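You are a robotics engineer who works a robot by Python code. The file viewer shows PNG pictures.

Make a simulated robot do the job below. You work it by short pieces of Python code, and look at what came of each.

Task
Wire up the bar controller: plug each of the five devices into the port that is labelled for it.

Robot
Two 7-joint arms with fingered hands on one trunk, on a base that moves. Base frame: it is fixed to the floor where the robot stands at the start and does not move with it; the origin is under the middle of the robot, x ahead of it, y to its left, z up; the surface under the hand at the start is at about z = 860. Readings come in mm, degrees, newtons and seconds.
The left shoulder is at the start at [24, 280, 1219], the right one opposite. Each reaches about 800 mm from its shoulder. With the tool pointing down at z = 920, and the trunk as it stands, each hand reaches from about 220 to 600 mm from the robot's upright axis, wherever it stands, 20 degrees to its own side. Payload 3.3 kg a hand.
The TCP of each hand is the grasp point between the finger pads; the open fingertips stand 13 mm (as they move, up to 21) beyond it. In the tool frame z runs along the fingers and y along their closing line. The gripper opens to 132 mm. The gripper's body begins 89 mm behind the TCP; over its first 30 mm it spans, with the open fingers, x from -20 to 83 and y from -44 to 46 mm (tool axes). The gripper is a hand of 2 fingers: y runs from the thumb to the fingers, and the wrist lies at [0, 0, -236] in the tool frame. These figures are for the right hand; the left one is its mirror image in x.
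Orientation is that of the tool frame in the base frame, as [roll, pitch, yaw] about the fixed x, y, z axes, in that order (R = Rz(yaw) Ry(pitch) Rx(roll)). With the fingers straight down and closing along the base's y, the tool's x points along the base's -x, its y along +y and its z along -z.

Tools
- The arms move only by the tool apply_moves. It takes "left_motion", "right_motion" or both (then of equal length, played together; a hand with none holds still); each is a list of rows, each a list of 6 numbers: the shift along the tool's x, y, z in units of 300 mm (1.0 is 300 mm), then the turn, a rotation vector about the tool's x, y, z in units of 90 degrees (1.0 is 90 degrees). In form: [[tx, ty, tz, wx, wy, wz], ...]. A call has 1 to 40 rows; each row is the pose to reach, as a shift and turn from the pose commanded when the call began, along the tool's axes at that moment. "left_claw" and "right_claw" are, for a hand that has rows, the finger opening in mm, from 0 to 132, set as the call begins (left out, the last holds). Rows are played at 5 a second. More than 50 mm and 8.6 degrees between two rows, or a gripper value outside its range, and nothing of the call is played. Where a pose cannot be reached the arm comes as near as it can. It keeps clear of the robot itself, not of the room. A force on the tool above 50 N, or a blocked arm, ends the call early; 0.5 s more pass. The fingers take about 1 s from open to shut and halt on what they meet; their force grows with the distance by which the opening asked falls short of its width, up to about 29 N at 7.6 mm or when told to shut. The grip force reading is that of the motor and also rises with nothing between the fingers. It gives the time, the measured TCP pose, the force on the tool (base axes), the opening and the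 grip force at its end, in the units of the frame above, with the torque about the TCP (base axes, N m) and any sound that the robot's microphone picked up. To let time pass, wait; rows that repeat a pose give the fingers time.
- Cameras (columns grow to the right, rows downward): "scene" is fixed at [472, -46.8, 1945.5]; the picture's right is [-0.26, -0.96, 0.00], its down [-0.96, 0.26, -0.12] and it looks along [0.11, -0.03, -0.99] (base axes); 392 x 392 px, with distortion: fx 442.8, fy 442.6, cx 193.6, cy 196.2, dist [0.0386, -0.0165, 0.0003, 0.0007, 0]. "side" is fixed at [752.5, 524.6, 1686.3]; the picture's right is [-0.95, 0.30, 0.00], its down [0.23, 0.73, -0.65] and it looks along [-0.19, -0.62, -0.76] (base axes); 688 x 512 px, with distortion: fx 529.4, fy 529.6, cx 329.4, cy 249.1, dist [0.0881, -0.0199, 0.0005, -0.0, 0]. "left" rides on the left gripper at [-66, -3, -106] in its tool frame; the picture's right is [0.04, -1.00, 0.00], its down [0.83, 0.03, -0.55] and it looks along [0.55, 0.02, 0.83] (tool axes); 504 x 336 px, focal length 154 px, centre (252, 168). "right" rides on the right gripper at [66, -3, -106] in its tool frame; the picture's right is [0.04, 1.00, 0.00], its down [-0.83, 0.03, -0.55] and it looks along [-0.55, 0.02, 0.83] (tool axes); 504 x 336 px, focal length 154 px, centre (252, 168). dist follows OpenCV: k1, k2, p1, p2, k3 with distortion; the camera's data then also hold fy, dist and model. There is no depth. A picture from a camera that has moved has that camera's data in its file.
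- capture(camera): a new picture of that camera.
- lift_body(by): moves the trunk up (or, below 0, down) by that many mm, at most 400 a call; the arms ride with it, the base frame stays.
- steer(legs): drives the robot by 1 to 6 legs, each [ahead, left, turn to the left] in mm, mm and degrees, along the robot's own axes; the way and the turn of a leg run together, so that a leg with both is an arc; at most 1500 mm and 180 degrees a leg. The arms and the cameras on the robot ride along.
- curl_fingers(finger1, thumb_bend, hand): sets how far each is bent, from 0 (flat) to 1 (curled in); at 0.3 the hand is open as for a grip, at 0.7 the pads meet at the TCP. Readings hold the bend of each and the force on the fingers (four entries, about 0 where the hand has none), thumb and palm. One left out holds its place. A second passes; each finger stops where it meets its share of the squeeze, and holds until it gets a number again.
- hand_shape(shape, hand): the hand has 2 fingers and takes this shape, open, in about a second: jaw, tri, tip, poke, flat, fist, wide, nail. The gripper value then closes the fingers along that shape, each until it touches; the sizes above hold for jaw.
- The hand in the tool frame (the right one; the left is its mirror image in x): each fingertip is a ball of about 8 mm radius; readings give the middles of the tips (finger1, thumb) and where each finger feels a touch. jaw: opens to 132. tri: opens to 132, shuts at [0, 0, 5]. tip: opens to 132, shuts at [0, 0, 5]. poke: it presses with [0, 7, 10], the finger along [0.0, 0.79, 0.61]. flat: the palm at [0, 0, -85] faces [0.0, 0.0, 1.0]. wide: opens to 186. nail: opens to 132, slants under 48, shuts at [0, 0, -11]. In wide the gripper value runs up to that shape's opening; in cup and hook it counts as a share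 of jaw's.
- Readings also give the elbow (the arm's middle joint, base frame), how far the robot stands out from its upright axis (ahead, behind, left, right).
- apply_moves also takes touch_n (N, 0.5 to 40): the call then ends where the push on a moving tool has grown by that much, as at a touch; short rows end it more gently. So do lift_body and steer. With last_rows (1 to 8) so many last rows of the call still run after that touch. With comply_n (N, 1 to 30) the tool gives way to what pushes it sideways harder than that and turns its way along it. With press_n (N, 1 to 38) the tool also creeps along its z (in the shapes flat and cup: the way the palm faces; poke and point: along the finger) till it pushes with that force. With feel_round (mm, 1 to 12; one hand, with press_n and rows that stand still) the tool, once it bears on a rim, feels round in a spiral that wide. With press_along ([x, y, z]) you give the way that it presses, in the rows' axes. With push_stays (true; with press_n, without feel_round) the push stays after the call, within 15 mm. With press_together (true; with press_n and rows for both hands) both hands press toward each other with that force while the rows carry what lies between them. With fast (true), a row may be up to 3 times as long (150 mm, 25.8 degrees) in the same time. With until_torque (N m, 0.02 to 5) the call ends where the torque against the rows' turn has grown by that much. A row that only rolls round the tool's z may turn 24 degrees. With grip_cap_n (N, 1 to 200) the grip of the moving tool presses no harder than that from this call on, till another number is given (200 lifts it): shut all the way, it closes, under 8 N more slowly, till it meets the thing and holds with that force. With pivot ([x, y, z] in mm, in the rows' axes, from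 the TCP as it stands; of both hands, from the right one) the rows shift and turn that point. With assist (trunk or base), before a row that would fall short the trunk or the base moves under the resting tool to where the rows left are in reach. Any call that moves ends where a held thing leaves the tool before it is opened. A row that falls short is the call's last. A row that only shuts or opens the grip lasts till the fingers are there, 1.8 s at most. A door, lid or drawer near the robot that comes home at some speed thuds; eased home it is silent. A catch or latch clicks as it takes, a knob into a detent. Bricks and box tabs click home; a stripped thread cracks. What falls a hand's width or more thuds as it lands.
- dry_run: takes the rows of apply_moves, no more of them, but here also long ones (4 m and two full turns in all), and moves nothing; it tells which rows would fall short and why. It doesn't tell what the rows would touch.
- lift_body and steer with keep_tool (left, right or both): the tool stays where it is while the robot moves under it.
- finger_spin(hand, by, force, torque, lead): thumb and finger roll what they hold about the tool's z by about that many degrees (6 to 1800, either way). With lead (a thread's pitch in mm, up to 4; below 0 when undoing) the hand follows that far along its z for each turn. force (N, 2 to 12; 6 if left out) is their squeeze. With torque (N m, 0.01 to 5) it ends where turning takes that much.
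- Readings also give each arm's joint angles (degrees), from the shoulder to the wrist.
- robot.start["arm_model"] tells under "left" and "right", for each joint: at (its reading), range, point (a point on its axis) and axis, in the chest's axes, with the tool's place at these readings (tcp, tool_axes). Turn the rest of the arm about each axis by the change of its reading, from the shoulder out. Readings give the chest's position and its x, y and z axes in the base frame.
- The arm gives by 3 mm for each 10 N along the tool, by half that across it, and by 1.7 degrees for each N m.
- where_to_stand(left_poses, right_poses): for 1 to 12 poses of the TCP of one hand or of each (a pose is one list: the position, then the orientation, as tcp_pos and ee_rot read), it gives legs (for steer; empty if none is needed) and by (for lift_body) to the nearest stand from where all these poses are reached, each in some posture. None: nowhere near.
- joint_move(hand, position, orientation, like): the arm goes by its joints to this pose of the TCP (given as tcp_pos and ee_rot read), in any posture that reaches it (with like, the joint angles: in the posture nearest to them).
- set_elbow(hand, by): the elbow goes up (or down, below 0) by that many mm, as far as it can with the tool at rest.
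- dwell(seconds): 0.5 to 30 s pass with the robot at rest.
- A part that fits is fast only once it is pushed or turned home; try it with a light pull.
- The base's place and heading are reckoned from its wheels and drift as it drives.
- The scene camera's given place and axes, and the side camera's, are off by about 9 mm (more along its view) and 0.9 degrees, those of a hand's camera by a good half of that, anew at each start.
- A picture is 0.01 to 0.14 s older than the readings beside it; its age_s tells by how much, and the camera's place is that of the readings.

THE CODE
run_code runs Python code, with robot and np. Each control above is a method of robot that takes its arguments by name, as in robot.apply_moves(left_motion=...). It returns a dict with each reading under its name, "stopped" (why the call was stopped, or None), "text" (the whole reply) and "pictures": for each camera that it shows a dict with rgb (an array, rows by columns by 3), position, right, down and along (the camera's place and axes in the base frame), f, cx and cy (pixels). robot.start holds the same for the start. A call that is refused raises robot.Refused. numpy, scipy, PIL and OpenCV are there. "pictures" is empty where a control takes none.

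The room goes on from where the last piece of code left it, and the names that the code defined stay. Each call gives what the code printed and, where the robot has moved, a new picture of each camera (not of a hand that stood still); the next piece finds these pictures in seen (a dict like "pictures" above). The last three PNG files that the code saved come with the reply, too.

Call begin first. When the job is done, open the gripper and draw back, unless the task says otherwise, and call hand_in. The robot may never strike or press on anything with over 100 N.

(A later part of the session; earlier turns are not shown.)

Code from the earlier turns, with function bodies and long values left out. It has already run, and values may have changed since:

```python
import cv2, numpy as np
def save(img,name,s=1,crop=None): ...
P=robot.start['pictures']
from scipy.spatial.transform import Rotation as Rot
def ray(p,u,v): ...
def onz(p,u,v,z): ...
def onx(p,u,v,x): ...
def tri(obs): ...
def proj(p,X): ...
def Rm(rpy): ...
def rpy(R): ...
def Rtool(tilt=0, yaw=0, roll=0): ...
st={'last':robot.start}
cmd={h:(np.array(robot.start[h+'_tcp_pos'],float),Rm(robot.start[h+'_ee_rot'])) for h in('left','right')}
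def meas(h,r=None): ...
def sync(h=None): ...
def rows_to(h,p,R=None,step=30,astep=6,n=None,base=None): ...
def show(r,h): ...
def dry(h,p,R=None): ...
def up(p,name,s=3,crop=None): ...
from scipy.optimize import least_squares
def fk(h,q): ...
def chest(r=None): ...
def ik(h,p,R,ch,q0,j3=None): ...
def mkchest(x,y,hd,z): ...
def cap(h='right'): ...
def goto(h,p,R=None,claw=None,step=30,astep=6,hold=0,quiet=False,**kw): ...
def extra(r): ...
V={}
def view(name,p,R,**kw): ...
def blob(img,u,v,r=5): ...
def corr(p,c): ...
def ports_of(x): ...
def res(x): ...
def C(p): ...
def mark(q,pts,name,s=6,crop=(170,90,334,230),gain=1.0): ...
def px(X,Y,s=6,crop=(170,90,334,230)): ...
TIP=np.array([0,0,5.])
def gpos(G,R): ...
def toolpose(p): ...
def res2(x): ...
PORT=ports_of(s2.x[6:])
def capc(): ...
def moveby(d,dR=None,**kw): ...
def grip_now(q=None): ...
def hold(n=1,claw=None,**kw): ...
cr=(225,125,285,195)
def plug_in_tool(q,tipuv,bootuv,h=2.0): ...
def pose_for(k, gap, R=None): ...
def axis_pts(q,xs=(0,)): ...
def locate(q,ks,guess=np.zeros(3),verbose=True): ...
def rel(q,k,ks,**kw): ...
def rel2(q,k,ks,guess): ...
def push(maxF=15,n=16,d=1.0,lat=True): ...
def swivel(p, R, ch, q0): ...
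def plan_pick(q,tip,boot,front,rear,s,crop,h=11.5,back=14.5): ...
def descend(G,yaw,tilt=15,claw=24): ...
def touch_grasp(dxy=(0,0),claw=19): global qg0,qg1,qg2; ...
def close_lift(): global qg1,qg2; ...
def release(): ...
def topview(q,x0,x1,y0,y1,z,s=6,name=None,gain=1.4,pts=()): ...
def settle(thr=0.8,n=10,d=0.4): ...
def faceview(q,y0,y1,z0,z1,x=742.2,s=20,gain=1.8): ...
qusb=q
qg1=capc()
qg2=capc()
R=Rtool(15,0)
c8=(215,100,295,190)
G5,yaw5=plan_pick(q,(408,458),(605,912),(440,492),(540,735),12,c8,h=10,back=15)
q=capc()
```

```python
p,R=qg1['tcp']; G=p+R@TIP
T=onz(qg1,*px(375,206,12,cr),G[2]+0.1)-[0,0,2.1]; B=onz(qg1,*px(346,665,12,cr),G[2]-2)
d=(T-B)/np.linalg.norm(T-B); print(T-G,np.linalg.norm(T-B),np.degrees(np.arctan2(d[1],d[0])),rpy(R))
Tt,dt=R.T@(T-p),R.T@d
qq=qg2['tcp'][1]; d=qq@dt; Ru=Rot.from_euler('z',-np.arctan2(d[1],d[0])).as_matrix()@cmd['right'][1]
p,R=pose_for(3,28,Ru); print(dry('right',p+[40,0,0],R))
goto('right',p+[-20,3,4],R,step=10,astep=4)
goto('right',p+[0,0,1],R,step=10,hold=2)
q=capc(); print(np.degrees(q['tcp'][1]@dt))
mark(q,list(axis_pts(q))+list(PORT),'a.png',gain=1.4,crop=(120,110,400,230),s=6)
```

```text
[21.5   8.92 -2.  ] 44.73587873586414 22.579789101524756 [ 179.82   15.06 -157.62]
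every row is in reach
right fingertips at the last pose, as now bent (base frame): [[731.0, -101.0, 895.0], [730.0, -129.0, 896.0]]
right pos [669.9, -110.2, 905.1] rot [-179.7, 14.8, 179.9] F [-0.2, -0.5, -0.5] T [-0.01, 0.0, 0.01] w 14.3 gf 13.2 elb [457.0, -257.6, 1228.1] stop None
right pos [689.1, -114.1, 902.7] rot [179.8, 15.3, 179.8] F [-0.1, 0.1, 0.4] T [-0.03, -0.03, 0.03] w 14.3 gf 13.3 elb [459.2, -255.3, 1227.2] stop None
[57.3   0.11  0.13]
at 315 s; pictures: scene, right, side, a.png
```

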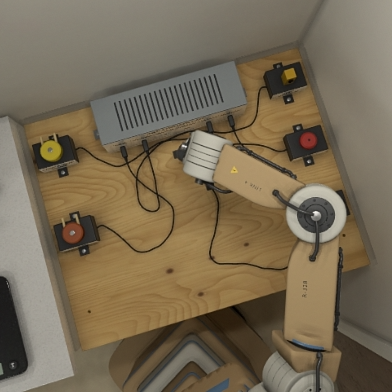

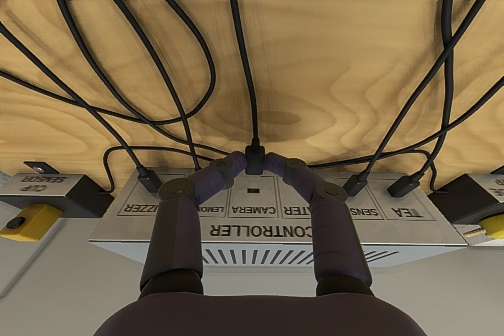

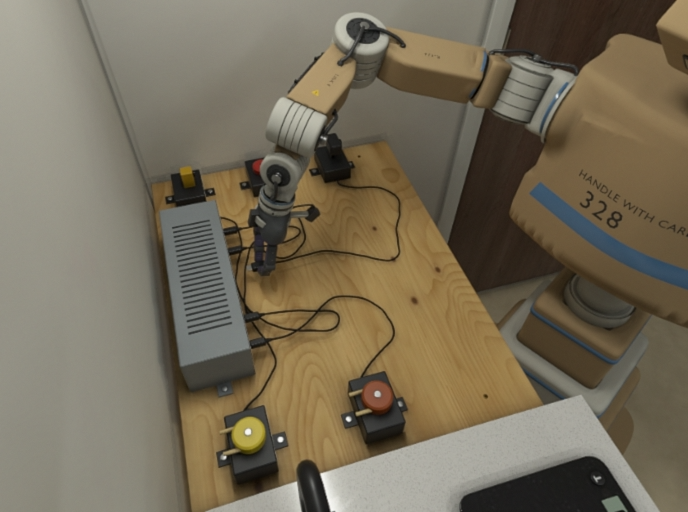

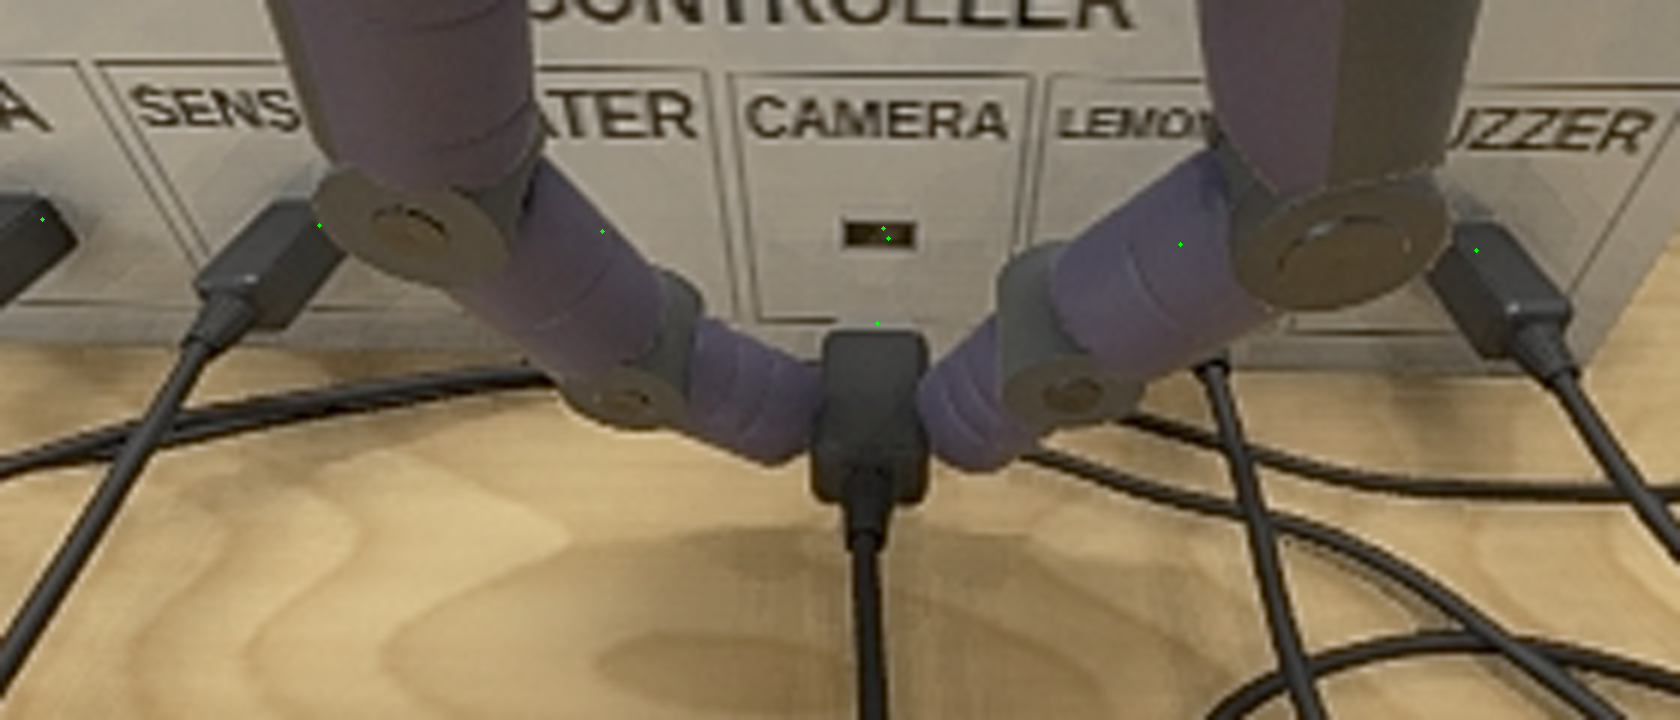

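```python
from scipy.ndimage import map_coordinates
def prep(q):
    g=q['rgb'].astype(np.float32).mean(2)
    cl=cv2.morphologyEx(g,cv2.MORPH_CLOSE,np.ones((7,7),np.uint8))
    n=cv2.GaussianBlur(g/np.maximum(cv2.GaussianBlur(cl,(0,0),1.5),1),(0,0),0.8)
    ref=np.percentile(cl[150:230,150:360],80)
    m=cv2.erode((cl>0.72*ref).astype(np.uint8),np.ones((7,7),np.uint8))
    return n,m
def projN(q,X):
    D=X-q['position']; w=D@q['along']; return q['cx']+q['f']*(D@q['right'])/w-.5, q['cy']+q['f']*(D@q['down'])/w-.5
def samp(im,q,X,order=1):
    u,v=projN(q,X); return map_coordinates(im,[v,u],order=order,cval=0)
yy,zz=np.meshgrid(np.arange(-245,20,0.7),np.arange(903,946,0.7))
XF=np.c_[np.full(yy.size,742.1),yy.ravel(),zz.ravel()]
refs=[]
for rq,ks in((C(V['c2']),[2,3,4,5]),(C(V['c4']),[2,4,5]),(C(V['c3']),[0,5]),(qusb,[2,3,5])):
    o=locate(rq,ks); n,m=prep(rq); refs.append((samp(n,rq,XF+o),samp(m.astype(float),rq,XF+o)>.99))
def register(q,guess,verbose=True):
    n,m=prep(q); outs=[]; c=PORT[3]
    for I,Mr in refs:
        ok=Mr&(samp(m.astype(float),q,XF+guess)>.99); X=XF[ok]; Ir=I[ok]
        def f(x):
            Rz=Rot.from_rotvec(np.radians([x[3],0,x[4]])).as_matrix()
            return np.r_[samp(n,q,(X-c)@Rz.T+c+x[:3])-Ir,x[3:]*0.5]
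        s=least_squares(f,np.r_[guess,0,0]+1e-3,diff_step=None,x_scale=1,jac='3-point',loss='soft_l1',f_scale=0.1)
        outs.append(s.x)
        if verbose: print('  ',s.x,ok.sum(),round(float(np.sqrt(np.mean(s.fun**2))),3))
    return np.median(outs,0)
def relU(q,guess,verbose=True):
    x=register(q,guess,verbose); p,R=q['tcp']; T=p+R@Tt
    u,v=proj(q,PORT[3]+x[:3]); 
    e=PORT[3]+x[:3]-T
    try:
        uu,vv=blob(q['rgb'],u-.5,v-.5,9); H=onx(q,uu+.5,vv+.5,PORT[3][0]+x[0]); print('blob hole - tip',H-T)
    except Exception as ex: print(ex)
    print('reg hole - tip',e,'roll,yaw',x[3:]); return e,x[:3]
e,off=relU(q,np.array([0,1.5,0.8]))
```

```text
offset [ 0.58 -0.65 -0.1   0.03  0.  ] res [-0.02  0.01  0.05 -0.02 -0.05  0.02  0.01 -0.  ]
offset [-0.57 -0.52 -1.15 -0.08  0.04] res [-0.    0.02  0.   -0.03 -0.    0.02]
offset [-0.33  0.36  1.37  0.05 -0.03] res [-0. -0.  0.  0.]
offset [ 0.92  0.43 -1.45 -0.01 -0.46] res [ 0.04 -0.   -0.06  0.    0.02  0.  ]
   [ 2.28  1.39 -0.79  0.06  0.26] 11268 0.045
   [ 2.19  1.81 -1.02  0.05  0.05] 8550 0.037
   [ 2.26  1.59 -0.63  0.1   0.36] 5712 0.044
   [ 2.77  2.05 -0.91  0.08  0.42] 10216 0.049
blob hole - tip [30.19  0.91 -2.68]
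reg hole - tip [30.19  0.79 -2.71] roll,yaw [0.07 0.31]
at 315 s; pictures: none, as the robot has not moved
```

```python
moveby([e[0]-13,e[1],e[2]+0.7],step=5,hold=2)
q=capc(); e,off=relU(q,off,False)
moveby([e[0]-6.5,e[1],e[2]],step=3,hold=2)
q=capc(); e,off=relU(q,off,False)
save(np.hstack([mark(qg1,[],None,gain=1.4,crop=cr,s=12),mark(q,list(axis_pts(q))[:1],None,gain=1.4,crop=cr,s=12)]),'a.png')
```

```text
right pos [706.4, -112.7, 900.6] rot [179.8, 15.3, 179.8] F [0.4, 0.1, 0.1] T [-0.01, 0.02, 0.0] w 14.3 gf 13.6 elb [464.8, -238.8, 1223.8] stop None
blob hole - tip [13.02 -0.68  0.72]
reg hole - tip [13.02 -0.8   0.95] roll,yaw [0.12 0.15]
right pos [713.3, -114.9, 901.6] rot [179.8, 15.3, 179.9] F [-0.1, -0.2, 0.3] T [0.05, 0.0, -0.02] w 14.3 gf 13.2 elb [467.8, -232.7, 1223.0] stop None
blob hole - tip [ 6.43  0.54 -0.16]
reg hole - tip [ 6.43  0.34 -0.35] roll,yaw [0.15 0.22]
at 318 s; pictures: scene, right, side, a.png
```

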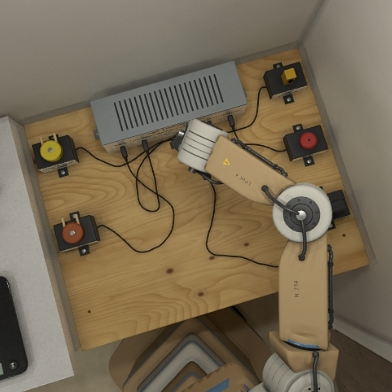

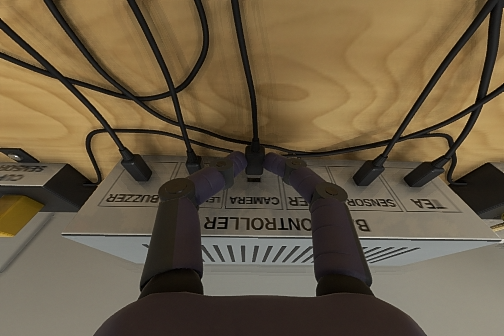

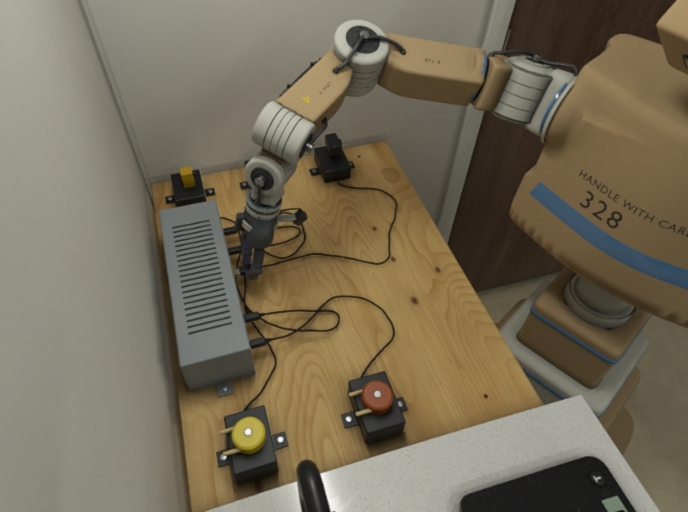

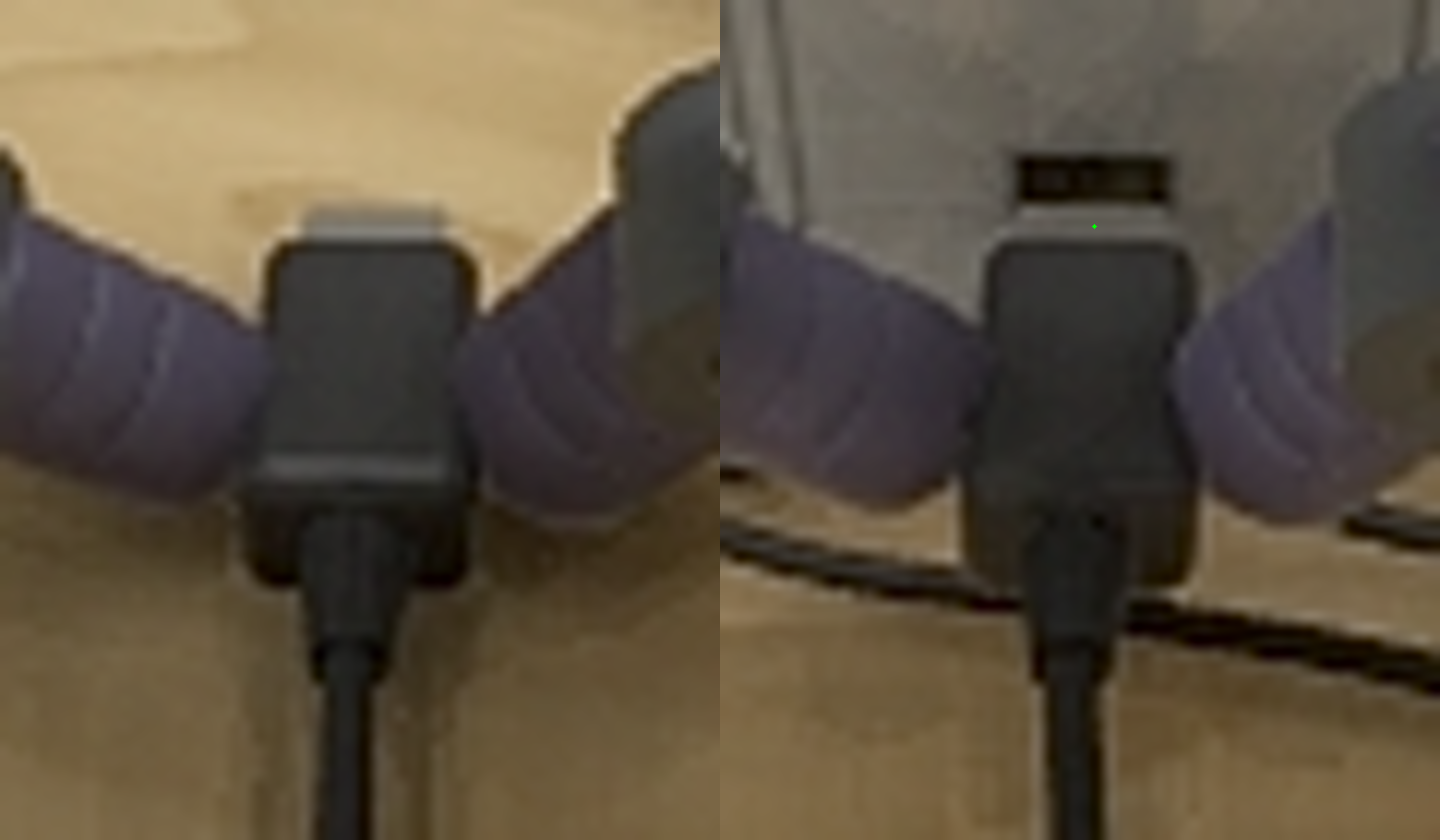

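```python
moveby([2,0.3,-0.1],hold=1)
push(4,11)
q=capc(); e,off=relU(q,off,False)
mark(q,[],'a.png',gain=1.4,crop=cr,s=12)
```

```text
right pos [716.1, -113.0, 901.1] rot [179.8, 15.3, 179.8] F [-0.2, 0.3, -0.5] T [0.01, 0.02, 0.02] w 14.3 gf 13.1 elb [468.5, -232.2, 1224.9] stop None
0 [715.9, -113.8, 902.2] F [-0.15  0.39 -0.04] [-0.1, 0.4, 0.2] T [0.03, -0.02, -0.02] w 14.3 13.1 -0.2 -0.8 
1 [716.7, -113.0, 900.0] F [-0.51 -0.14  0.74] [-0.6, 0.2, 0.1] T [0.01, -0.04, 0.04] w 14.3 12.7 -0.2 -0.8 
2 [718.3, -113.2, 900.0] F [-1.95  0.19  1.04] [-2.0, -0.7, 0.2] T [-0.02, 0.03, 0.0] w 15.1 29.2 0.5 -0.2 
3 [718.5, -113.3, 900.3] F [-2.45  0.    0.6 ] [-2.5, -0.6, 0.7] T [-0.01, 0.05, -0.04] w 15.2 28.8 0.5 -0.2 
4 [717.8, -113.8, 900.1] F [-3.73  0.49 -0.17] [-3.2, 0.3, 1.1] T [0.0, 0.01, 0.06] w 15.2 28.8 0.5 -0.2 
5 [718.4, -112.9, 900.9] F [-5.1   0.77  0.3 ] [-4.8, 0.5, 0.3] T [0.01, 0.06, 0.03] w 15.2 29.6 0.5 -0.2 
blob hole - tip [ -0.13  -4.14 -19.45]
reg hole - tip [-0.13  0.22 -0.23] roll,yaw [0.06 0.22]
at 323 s; pictures: scene, right, side, a.png
```

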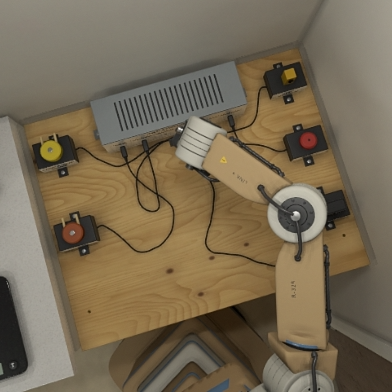

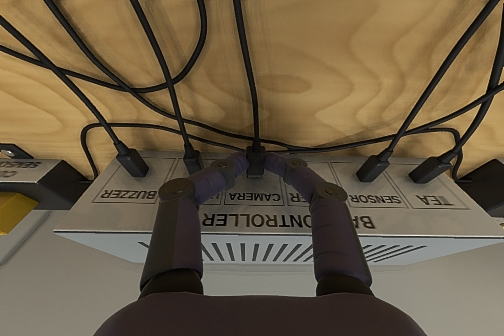

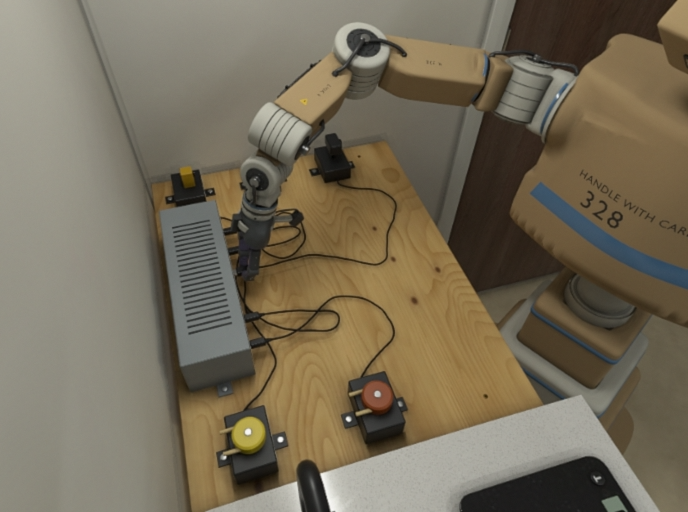

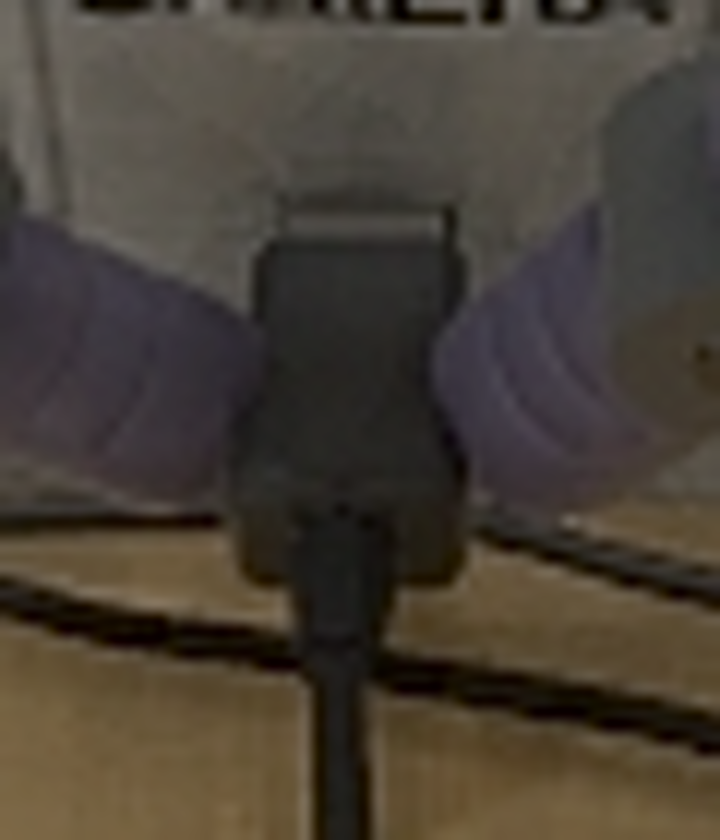

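```python
push(14,16)
q=capc(); x=register(q,off,False); p,R=q['tcp']; print(PORT[3]+x[:3]-(p+R@Tt))
mark(q,[],'a.png',gain=1.4,crop=cr,s=12)
```

```text
0 [720.8, -114.7, 900.7] F [-6.52  0.93  0.24] [-6.9, 0.8, 0.1] T [0.01, 0.03, 0.03] w 15.2 28.7 0.5 -0.2 
1 [720.8, -114.7, 900.7] F [-6.92  0.57  0.74] [-6.7, 0.4, 1.3] T [0.02, 0.02, 0.04] w 15.2 28.7 0.5 -0.2 
2 [720.7, -115.4, 900.4] F [-8.6   0.57  1.2 ] [-9.6, 0.7, -0.3] T [0.02, 0.05, 0.07] w 15.3 28.8 0.5 -0.2 
3 [722.5, -113.6, 900.3] F [-10.55  -0.12   1.18] [-10.6, -0.7, 1.0] T [0.01, 0.06, 0.02] w 15.3 28.9 0.5 -0.2 
4 [722.5, -112.9, 900.1] F [-12.02  -0.38   1.29] [-12.9, -0.4, 1.9] T [0.01, 0.03, 0.0] w 15.3 29.3 0.5 -0.2 
5 [723.9, -112.9, 900.2] F [-10.71  -0.05   1.78] [-11.1, -0.1, 2.4] T [0.01, 0.03, -0.01] w 15.3 29.2 -0.2 -0.2 
6 [725.1, -114.0, 899.2] F [-9.46 -0.46  1.53] [-9.2, 0.7, 2.0] T [0.01, 0.0, -0.03] w 15.3 28.8 -0.2 -0.2 heard: snap
7 [726.9, -112.7, 901.7] F [-10.08   0.14   1.13] [-10.3, -0.5, 1.8] T [0.0, 0.02, 0.01] w 15.3 29.1 -0.2 -0.2 
8 [727.0, -112.7, 901.6] F [-11.07  -0.82   2.22] [-10.3, 0.1, 2.2] T [0.04, -0.02, 0.06] w 15.4 28.9 -0.3 -0.2 
9 [727.3, -112.7, 901.8] F [-14.44  -0.57   2.73] [-14.3, -0.2, 3.6] T [0.01, 0.06, 0.03] w 15.4 28.4 -0.3 -0.2 
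[-7.44 -0.11  0.1 ]
at 330 s; pictures: scene, right, side, a.png
```

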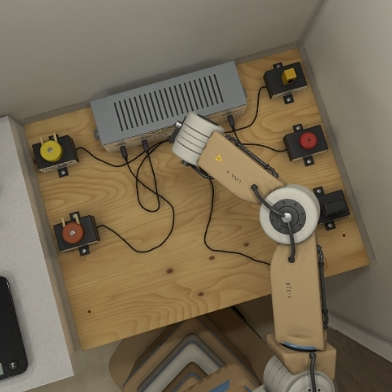

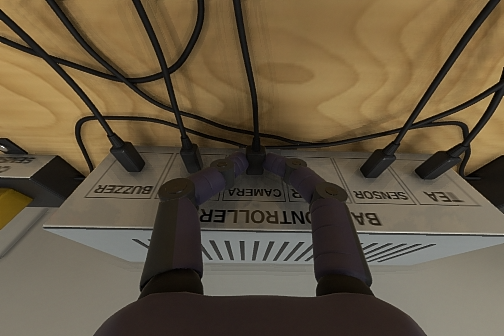

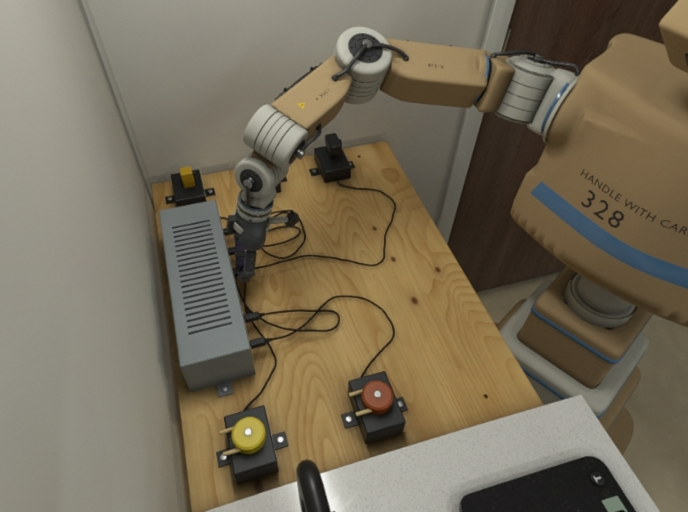

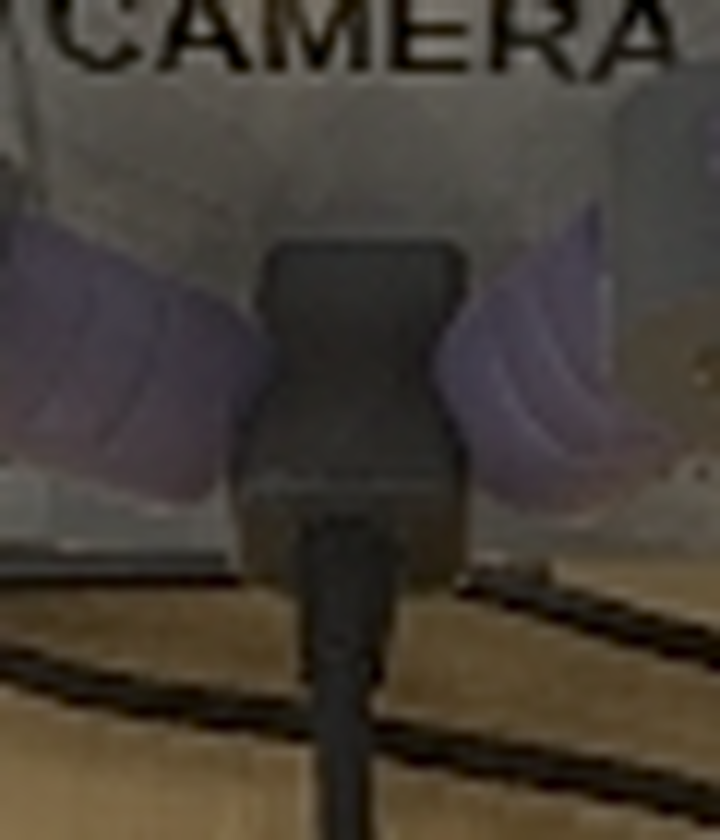

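```python
push(18,2)
q=capc(); x=register(q,off,False); p,R=q['tcp']; print(PORT[3]+x[:3]-(p+R@Tt))
moveby([-5,0,0.5],hold=2)
hold(4,claw=25)
moveby([-6,0,35],step=8,hold=1)
goto('right',(660,-95,975),Rtool(15,0),hold=1,step=15)
goto('right',(660,-88,975),Rtool(10,0),claw=132,hold=6)
q=capc(); up(q,'a.png',6,(100,70,410,220))
save(cap('side')['rgb'],'b.png',8,(190,200,330,380))
```

```text
0 [728.2, -113.9, 901.4] F [-16.08  -0.27   2.05] [-16.6, -1.7, 2.6] T [-0.01, 0.02, 0.01] w 15.4 28.9 -0.3 -0.2 
1 [728.2, -113.9, 901.4] F [-16.1   -0.7    2.48] [-16.9, -0.3, 2.1] T [-0.02, 0.05, 0.01] w 15.4 28.8 -0.3 -0.2 
[-7.62 -0.01  0.1 ]
right pos [727.4, -113.7, 900.6] rot [179.9, 15.0, 179.9] F [-6.9, -0.2, -0.2] T [-0.01, 0.05, -0.01] w 15.3 gf 28.8 elb [475.2, -219.6, 1220.5] stop None
right pos [725.0, -114.1, 900.4] rot [179.8, 14.9, 179.9] F [0.7, 0.4, 0.3] T [0.03, -0.01, 0.01] w 24.9 gf 0.1 elb [472.5, -219.6, 1221.8] stop None
   ff [0.0, 0.0, 0.1, 0.0, 0.0, 0.1] [[-0.1, 20.0, 4.8], [-0.5, -21.8, 5.5]] [0.12, 0.71, -0.06]
right pos [721.8, -113.4, 934.7] rot [179.8, 14.9, 179.9] F [0.6, -0.5, -0.3] T [-0.01, -0.01, -0.01] w 24.9 gf 0.1 elb [469.1, -223.6, 1237.7] stop None
right pos [659.1, -93.0, 973.6] rot [179.9, 14.9, 179.9] F [0.6, -0.3, -0.1] T [0.03, -0.01, -0.02] w 24.9 gf 0.0 elb [446.6, -249.2, 1278.3] stop None
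right pos [658.5, -86.2, 975.3] rot [179.9, 9.7, 179.9] F [-0.2, -0.6, 0.7] T [0.01, 0.0, 0.0] w 131.1 gf 0.2 elb [452.6, -225.0, 1279.8] stop None
at 339 s; pictures: scene, right, side, a.png, b.png
```

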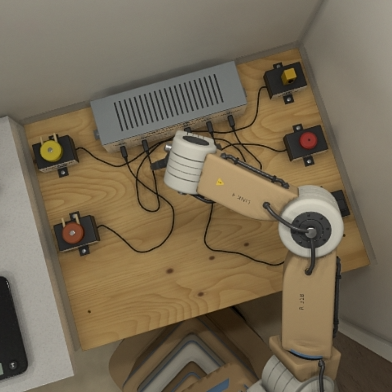

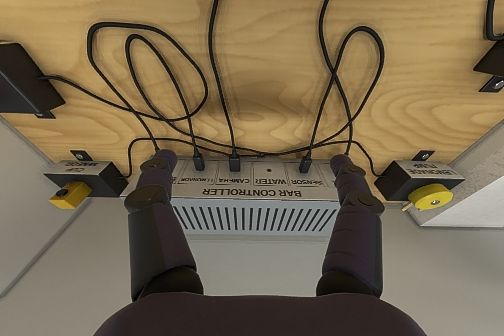

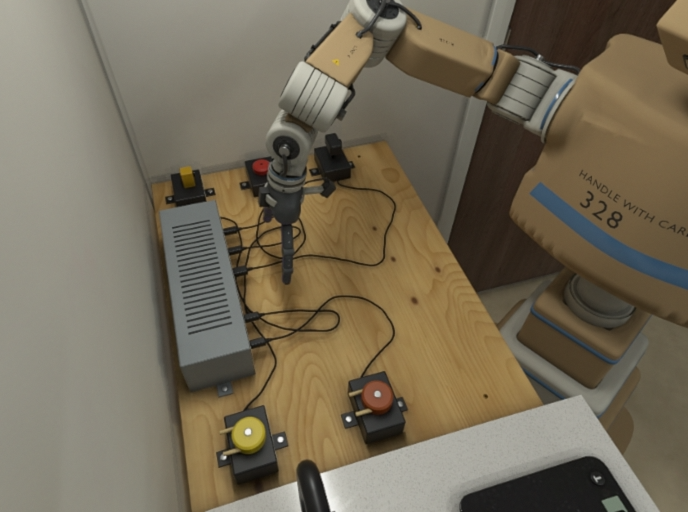

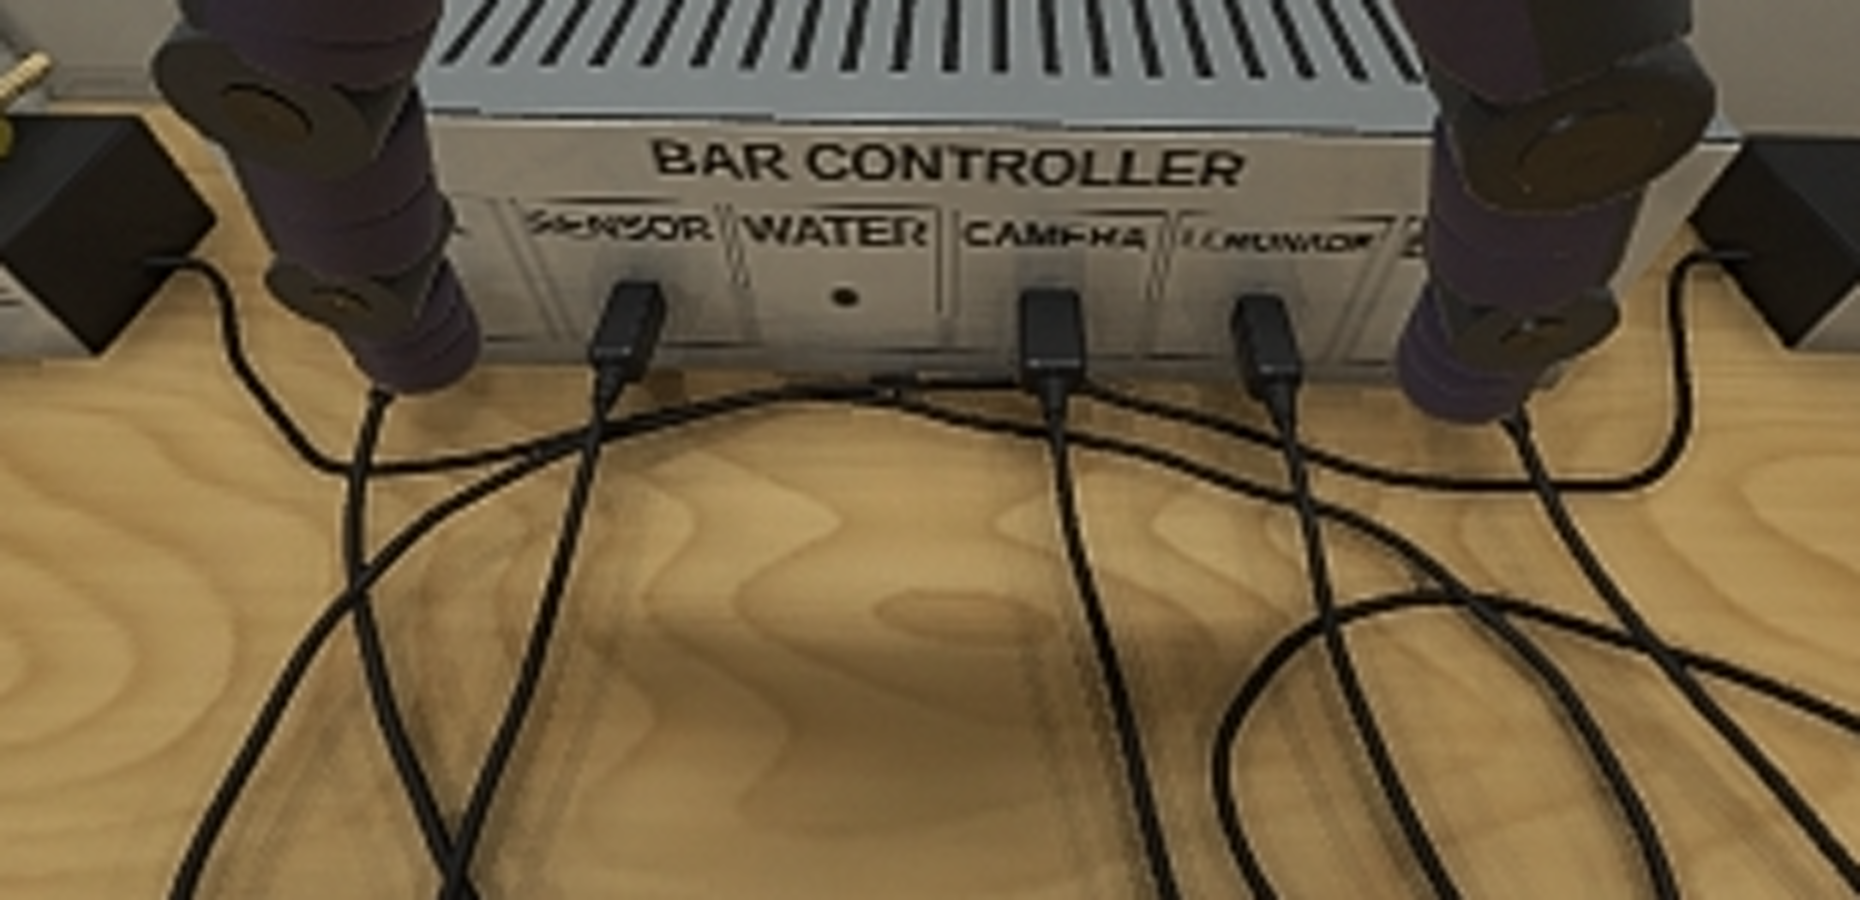

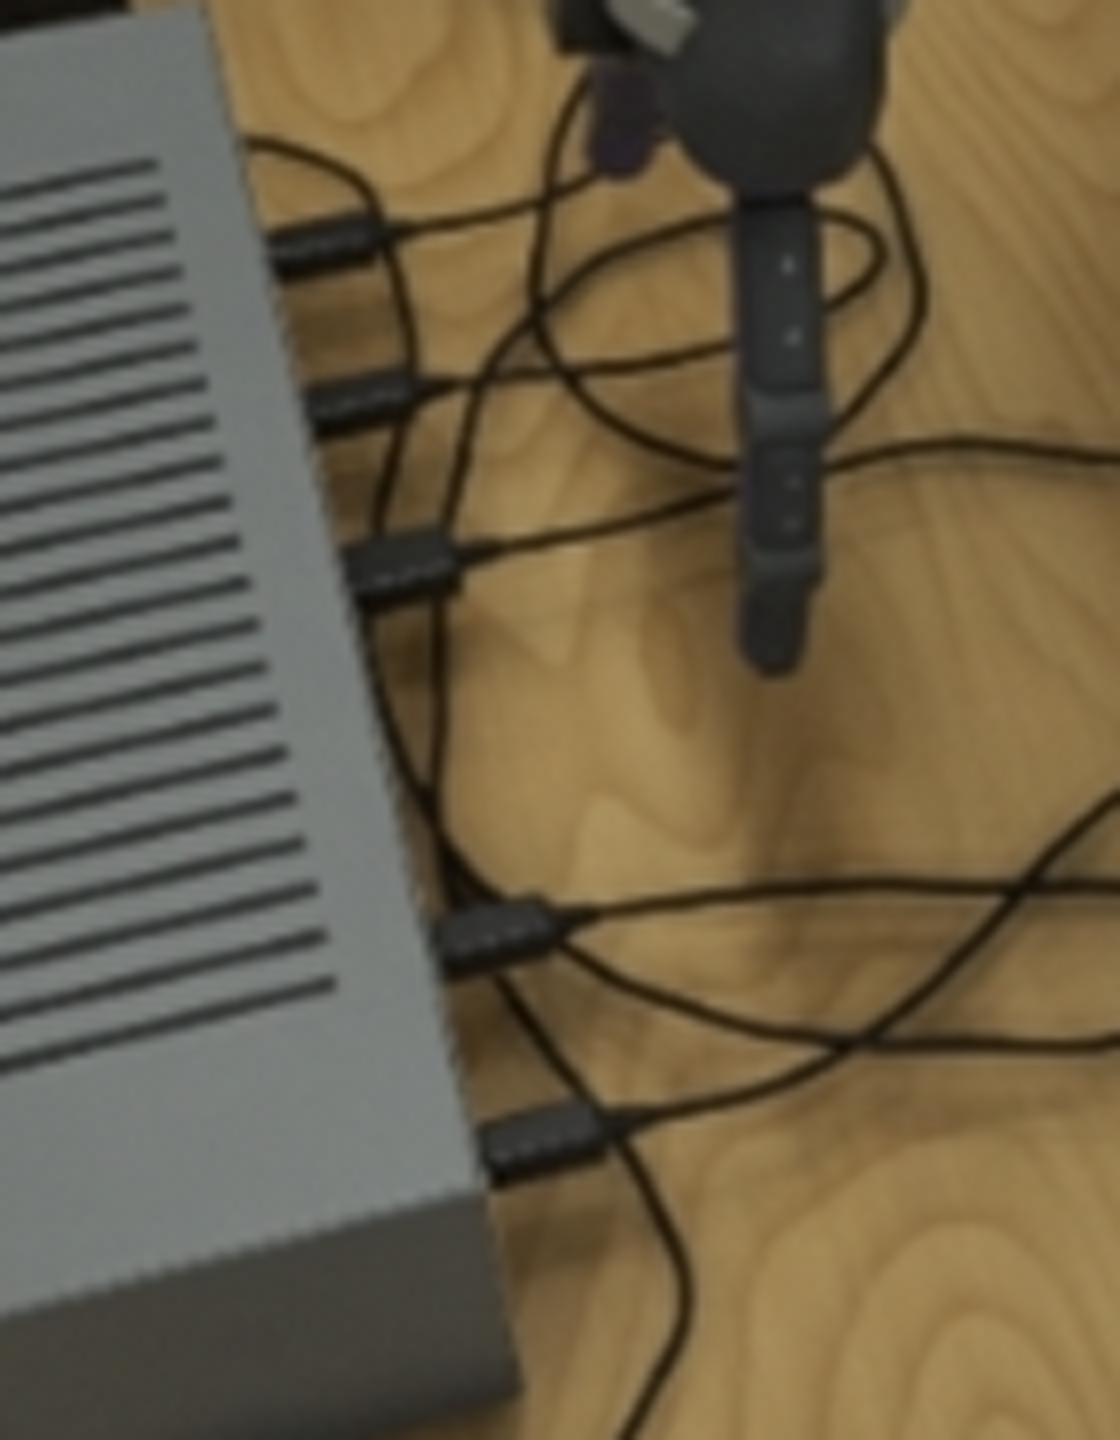

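```python
goto('right',(570,-60,1050),Rtool(20,10),step=20)
r=robot.steer(legs=[[-200,40,0]]); st['last']=r; sync(); print(extra(r),r['robot x, y, heading']); show(r,'right')
r=robot.dwell(seconds=3); st['last']=r; print(extra(r))
a=cap('scene')['rgb']; b=cap('side')['rgb']
save(np.hstack([P['scene']['rgb'],a]),'a.png',2.4)
save(b,'b.png',4,(140,120,480,500))
```

```text
right pos [569.3, -59.5, 1049.7] rot [-179.9, 19.9, -170.1] F [0.4, 0.3, -1.4] T [0.04, 0.0, 0.03] w 131.2 gf 0.0 elb [398.1, -272.2, 1330.4] stop None
 [-163.8, 20.6, 29.2]
right pos [373.0, -121.4, 1050.9] rot [-179.9, 19.8, -170.0] F [-0.5, -0.4, -0.5] T [-0.03, 0.0, 0.02] w 131.2 gf 0.1 elb [207.4, -335.4, 1331.1] stop None
at 346 s; pictures: scene, right, left, side, a.png, b.png
```

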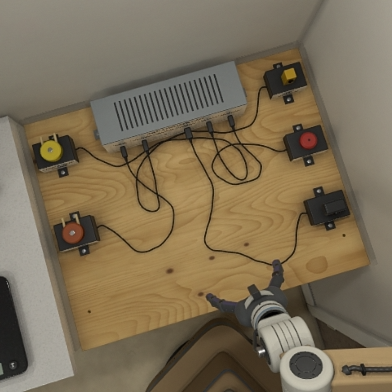

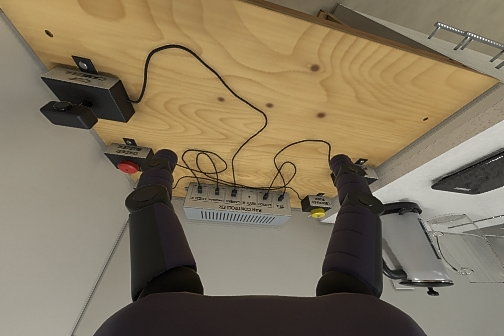

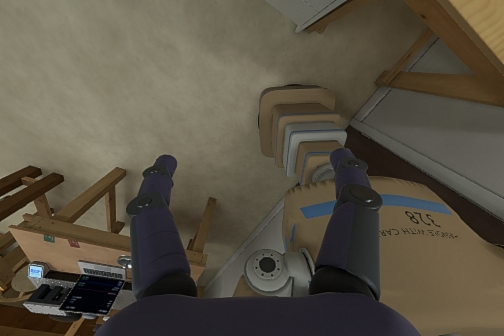

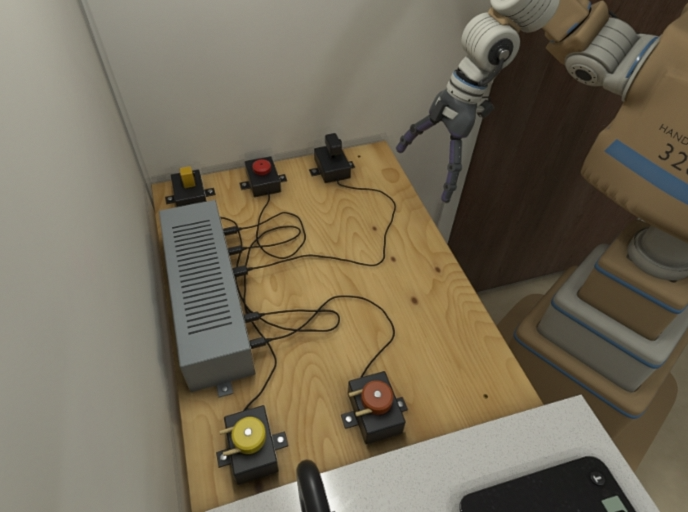

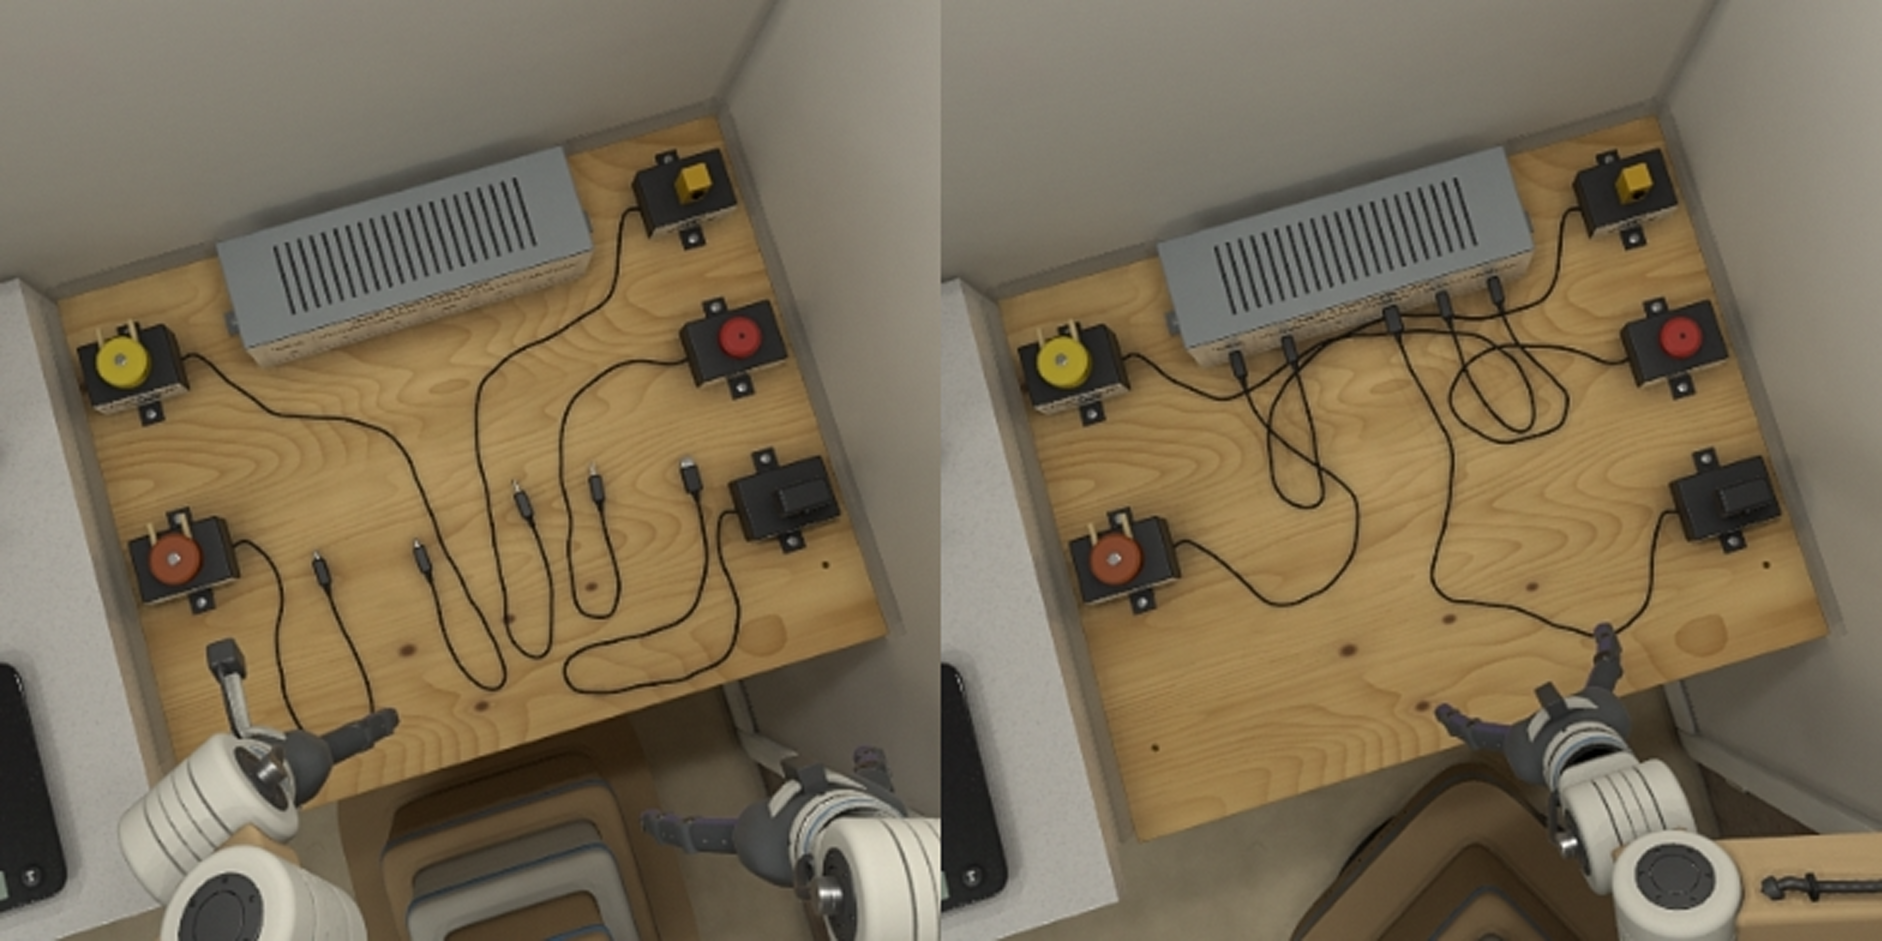

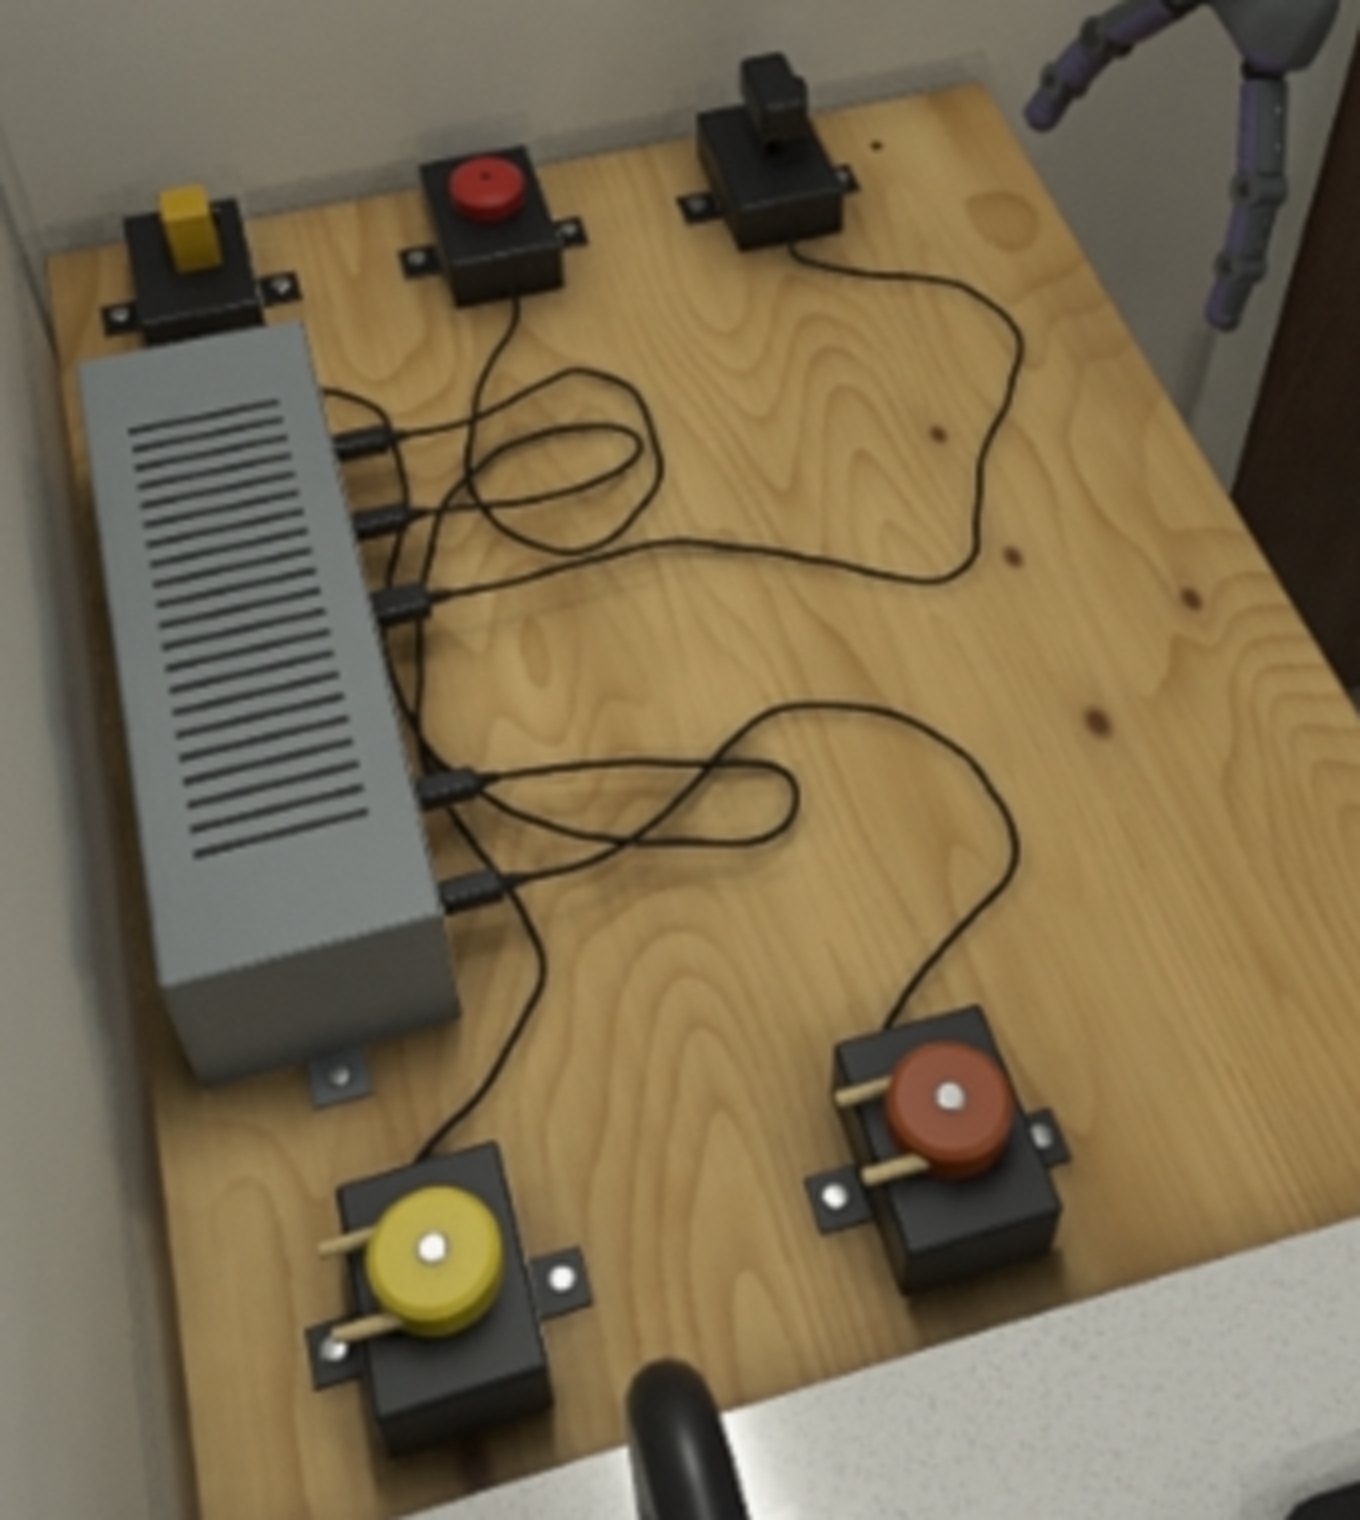

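Request:
hand_in()

```text
Handed in.
```

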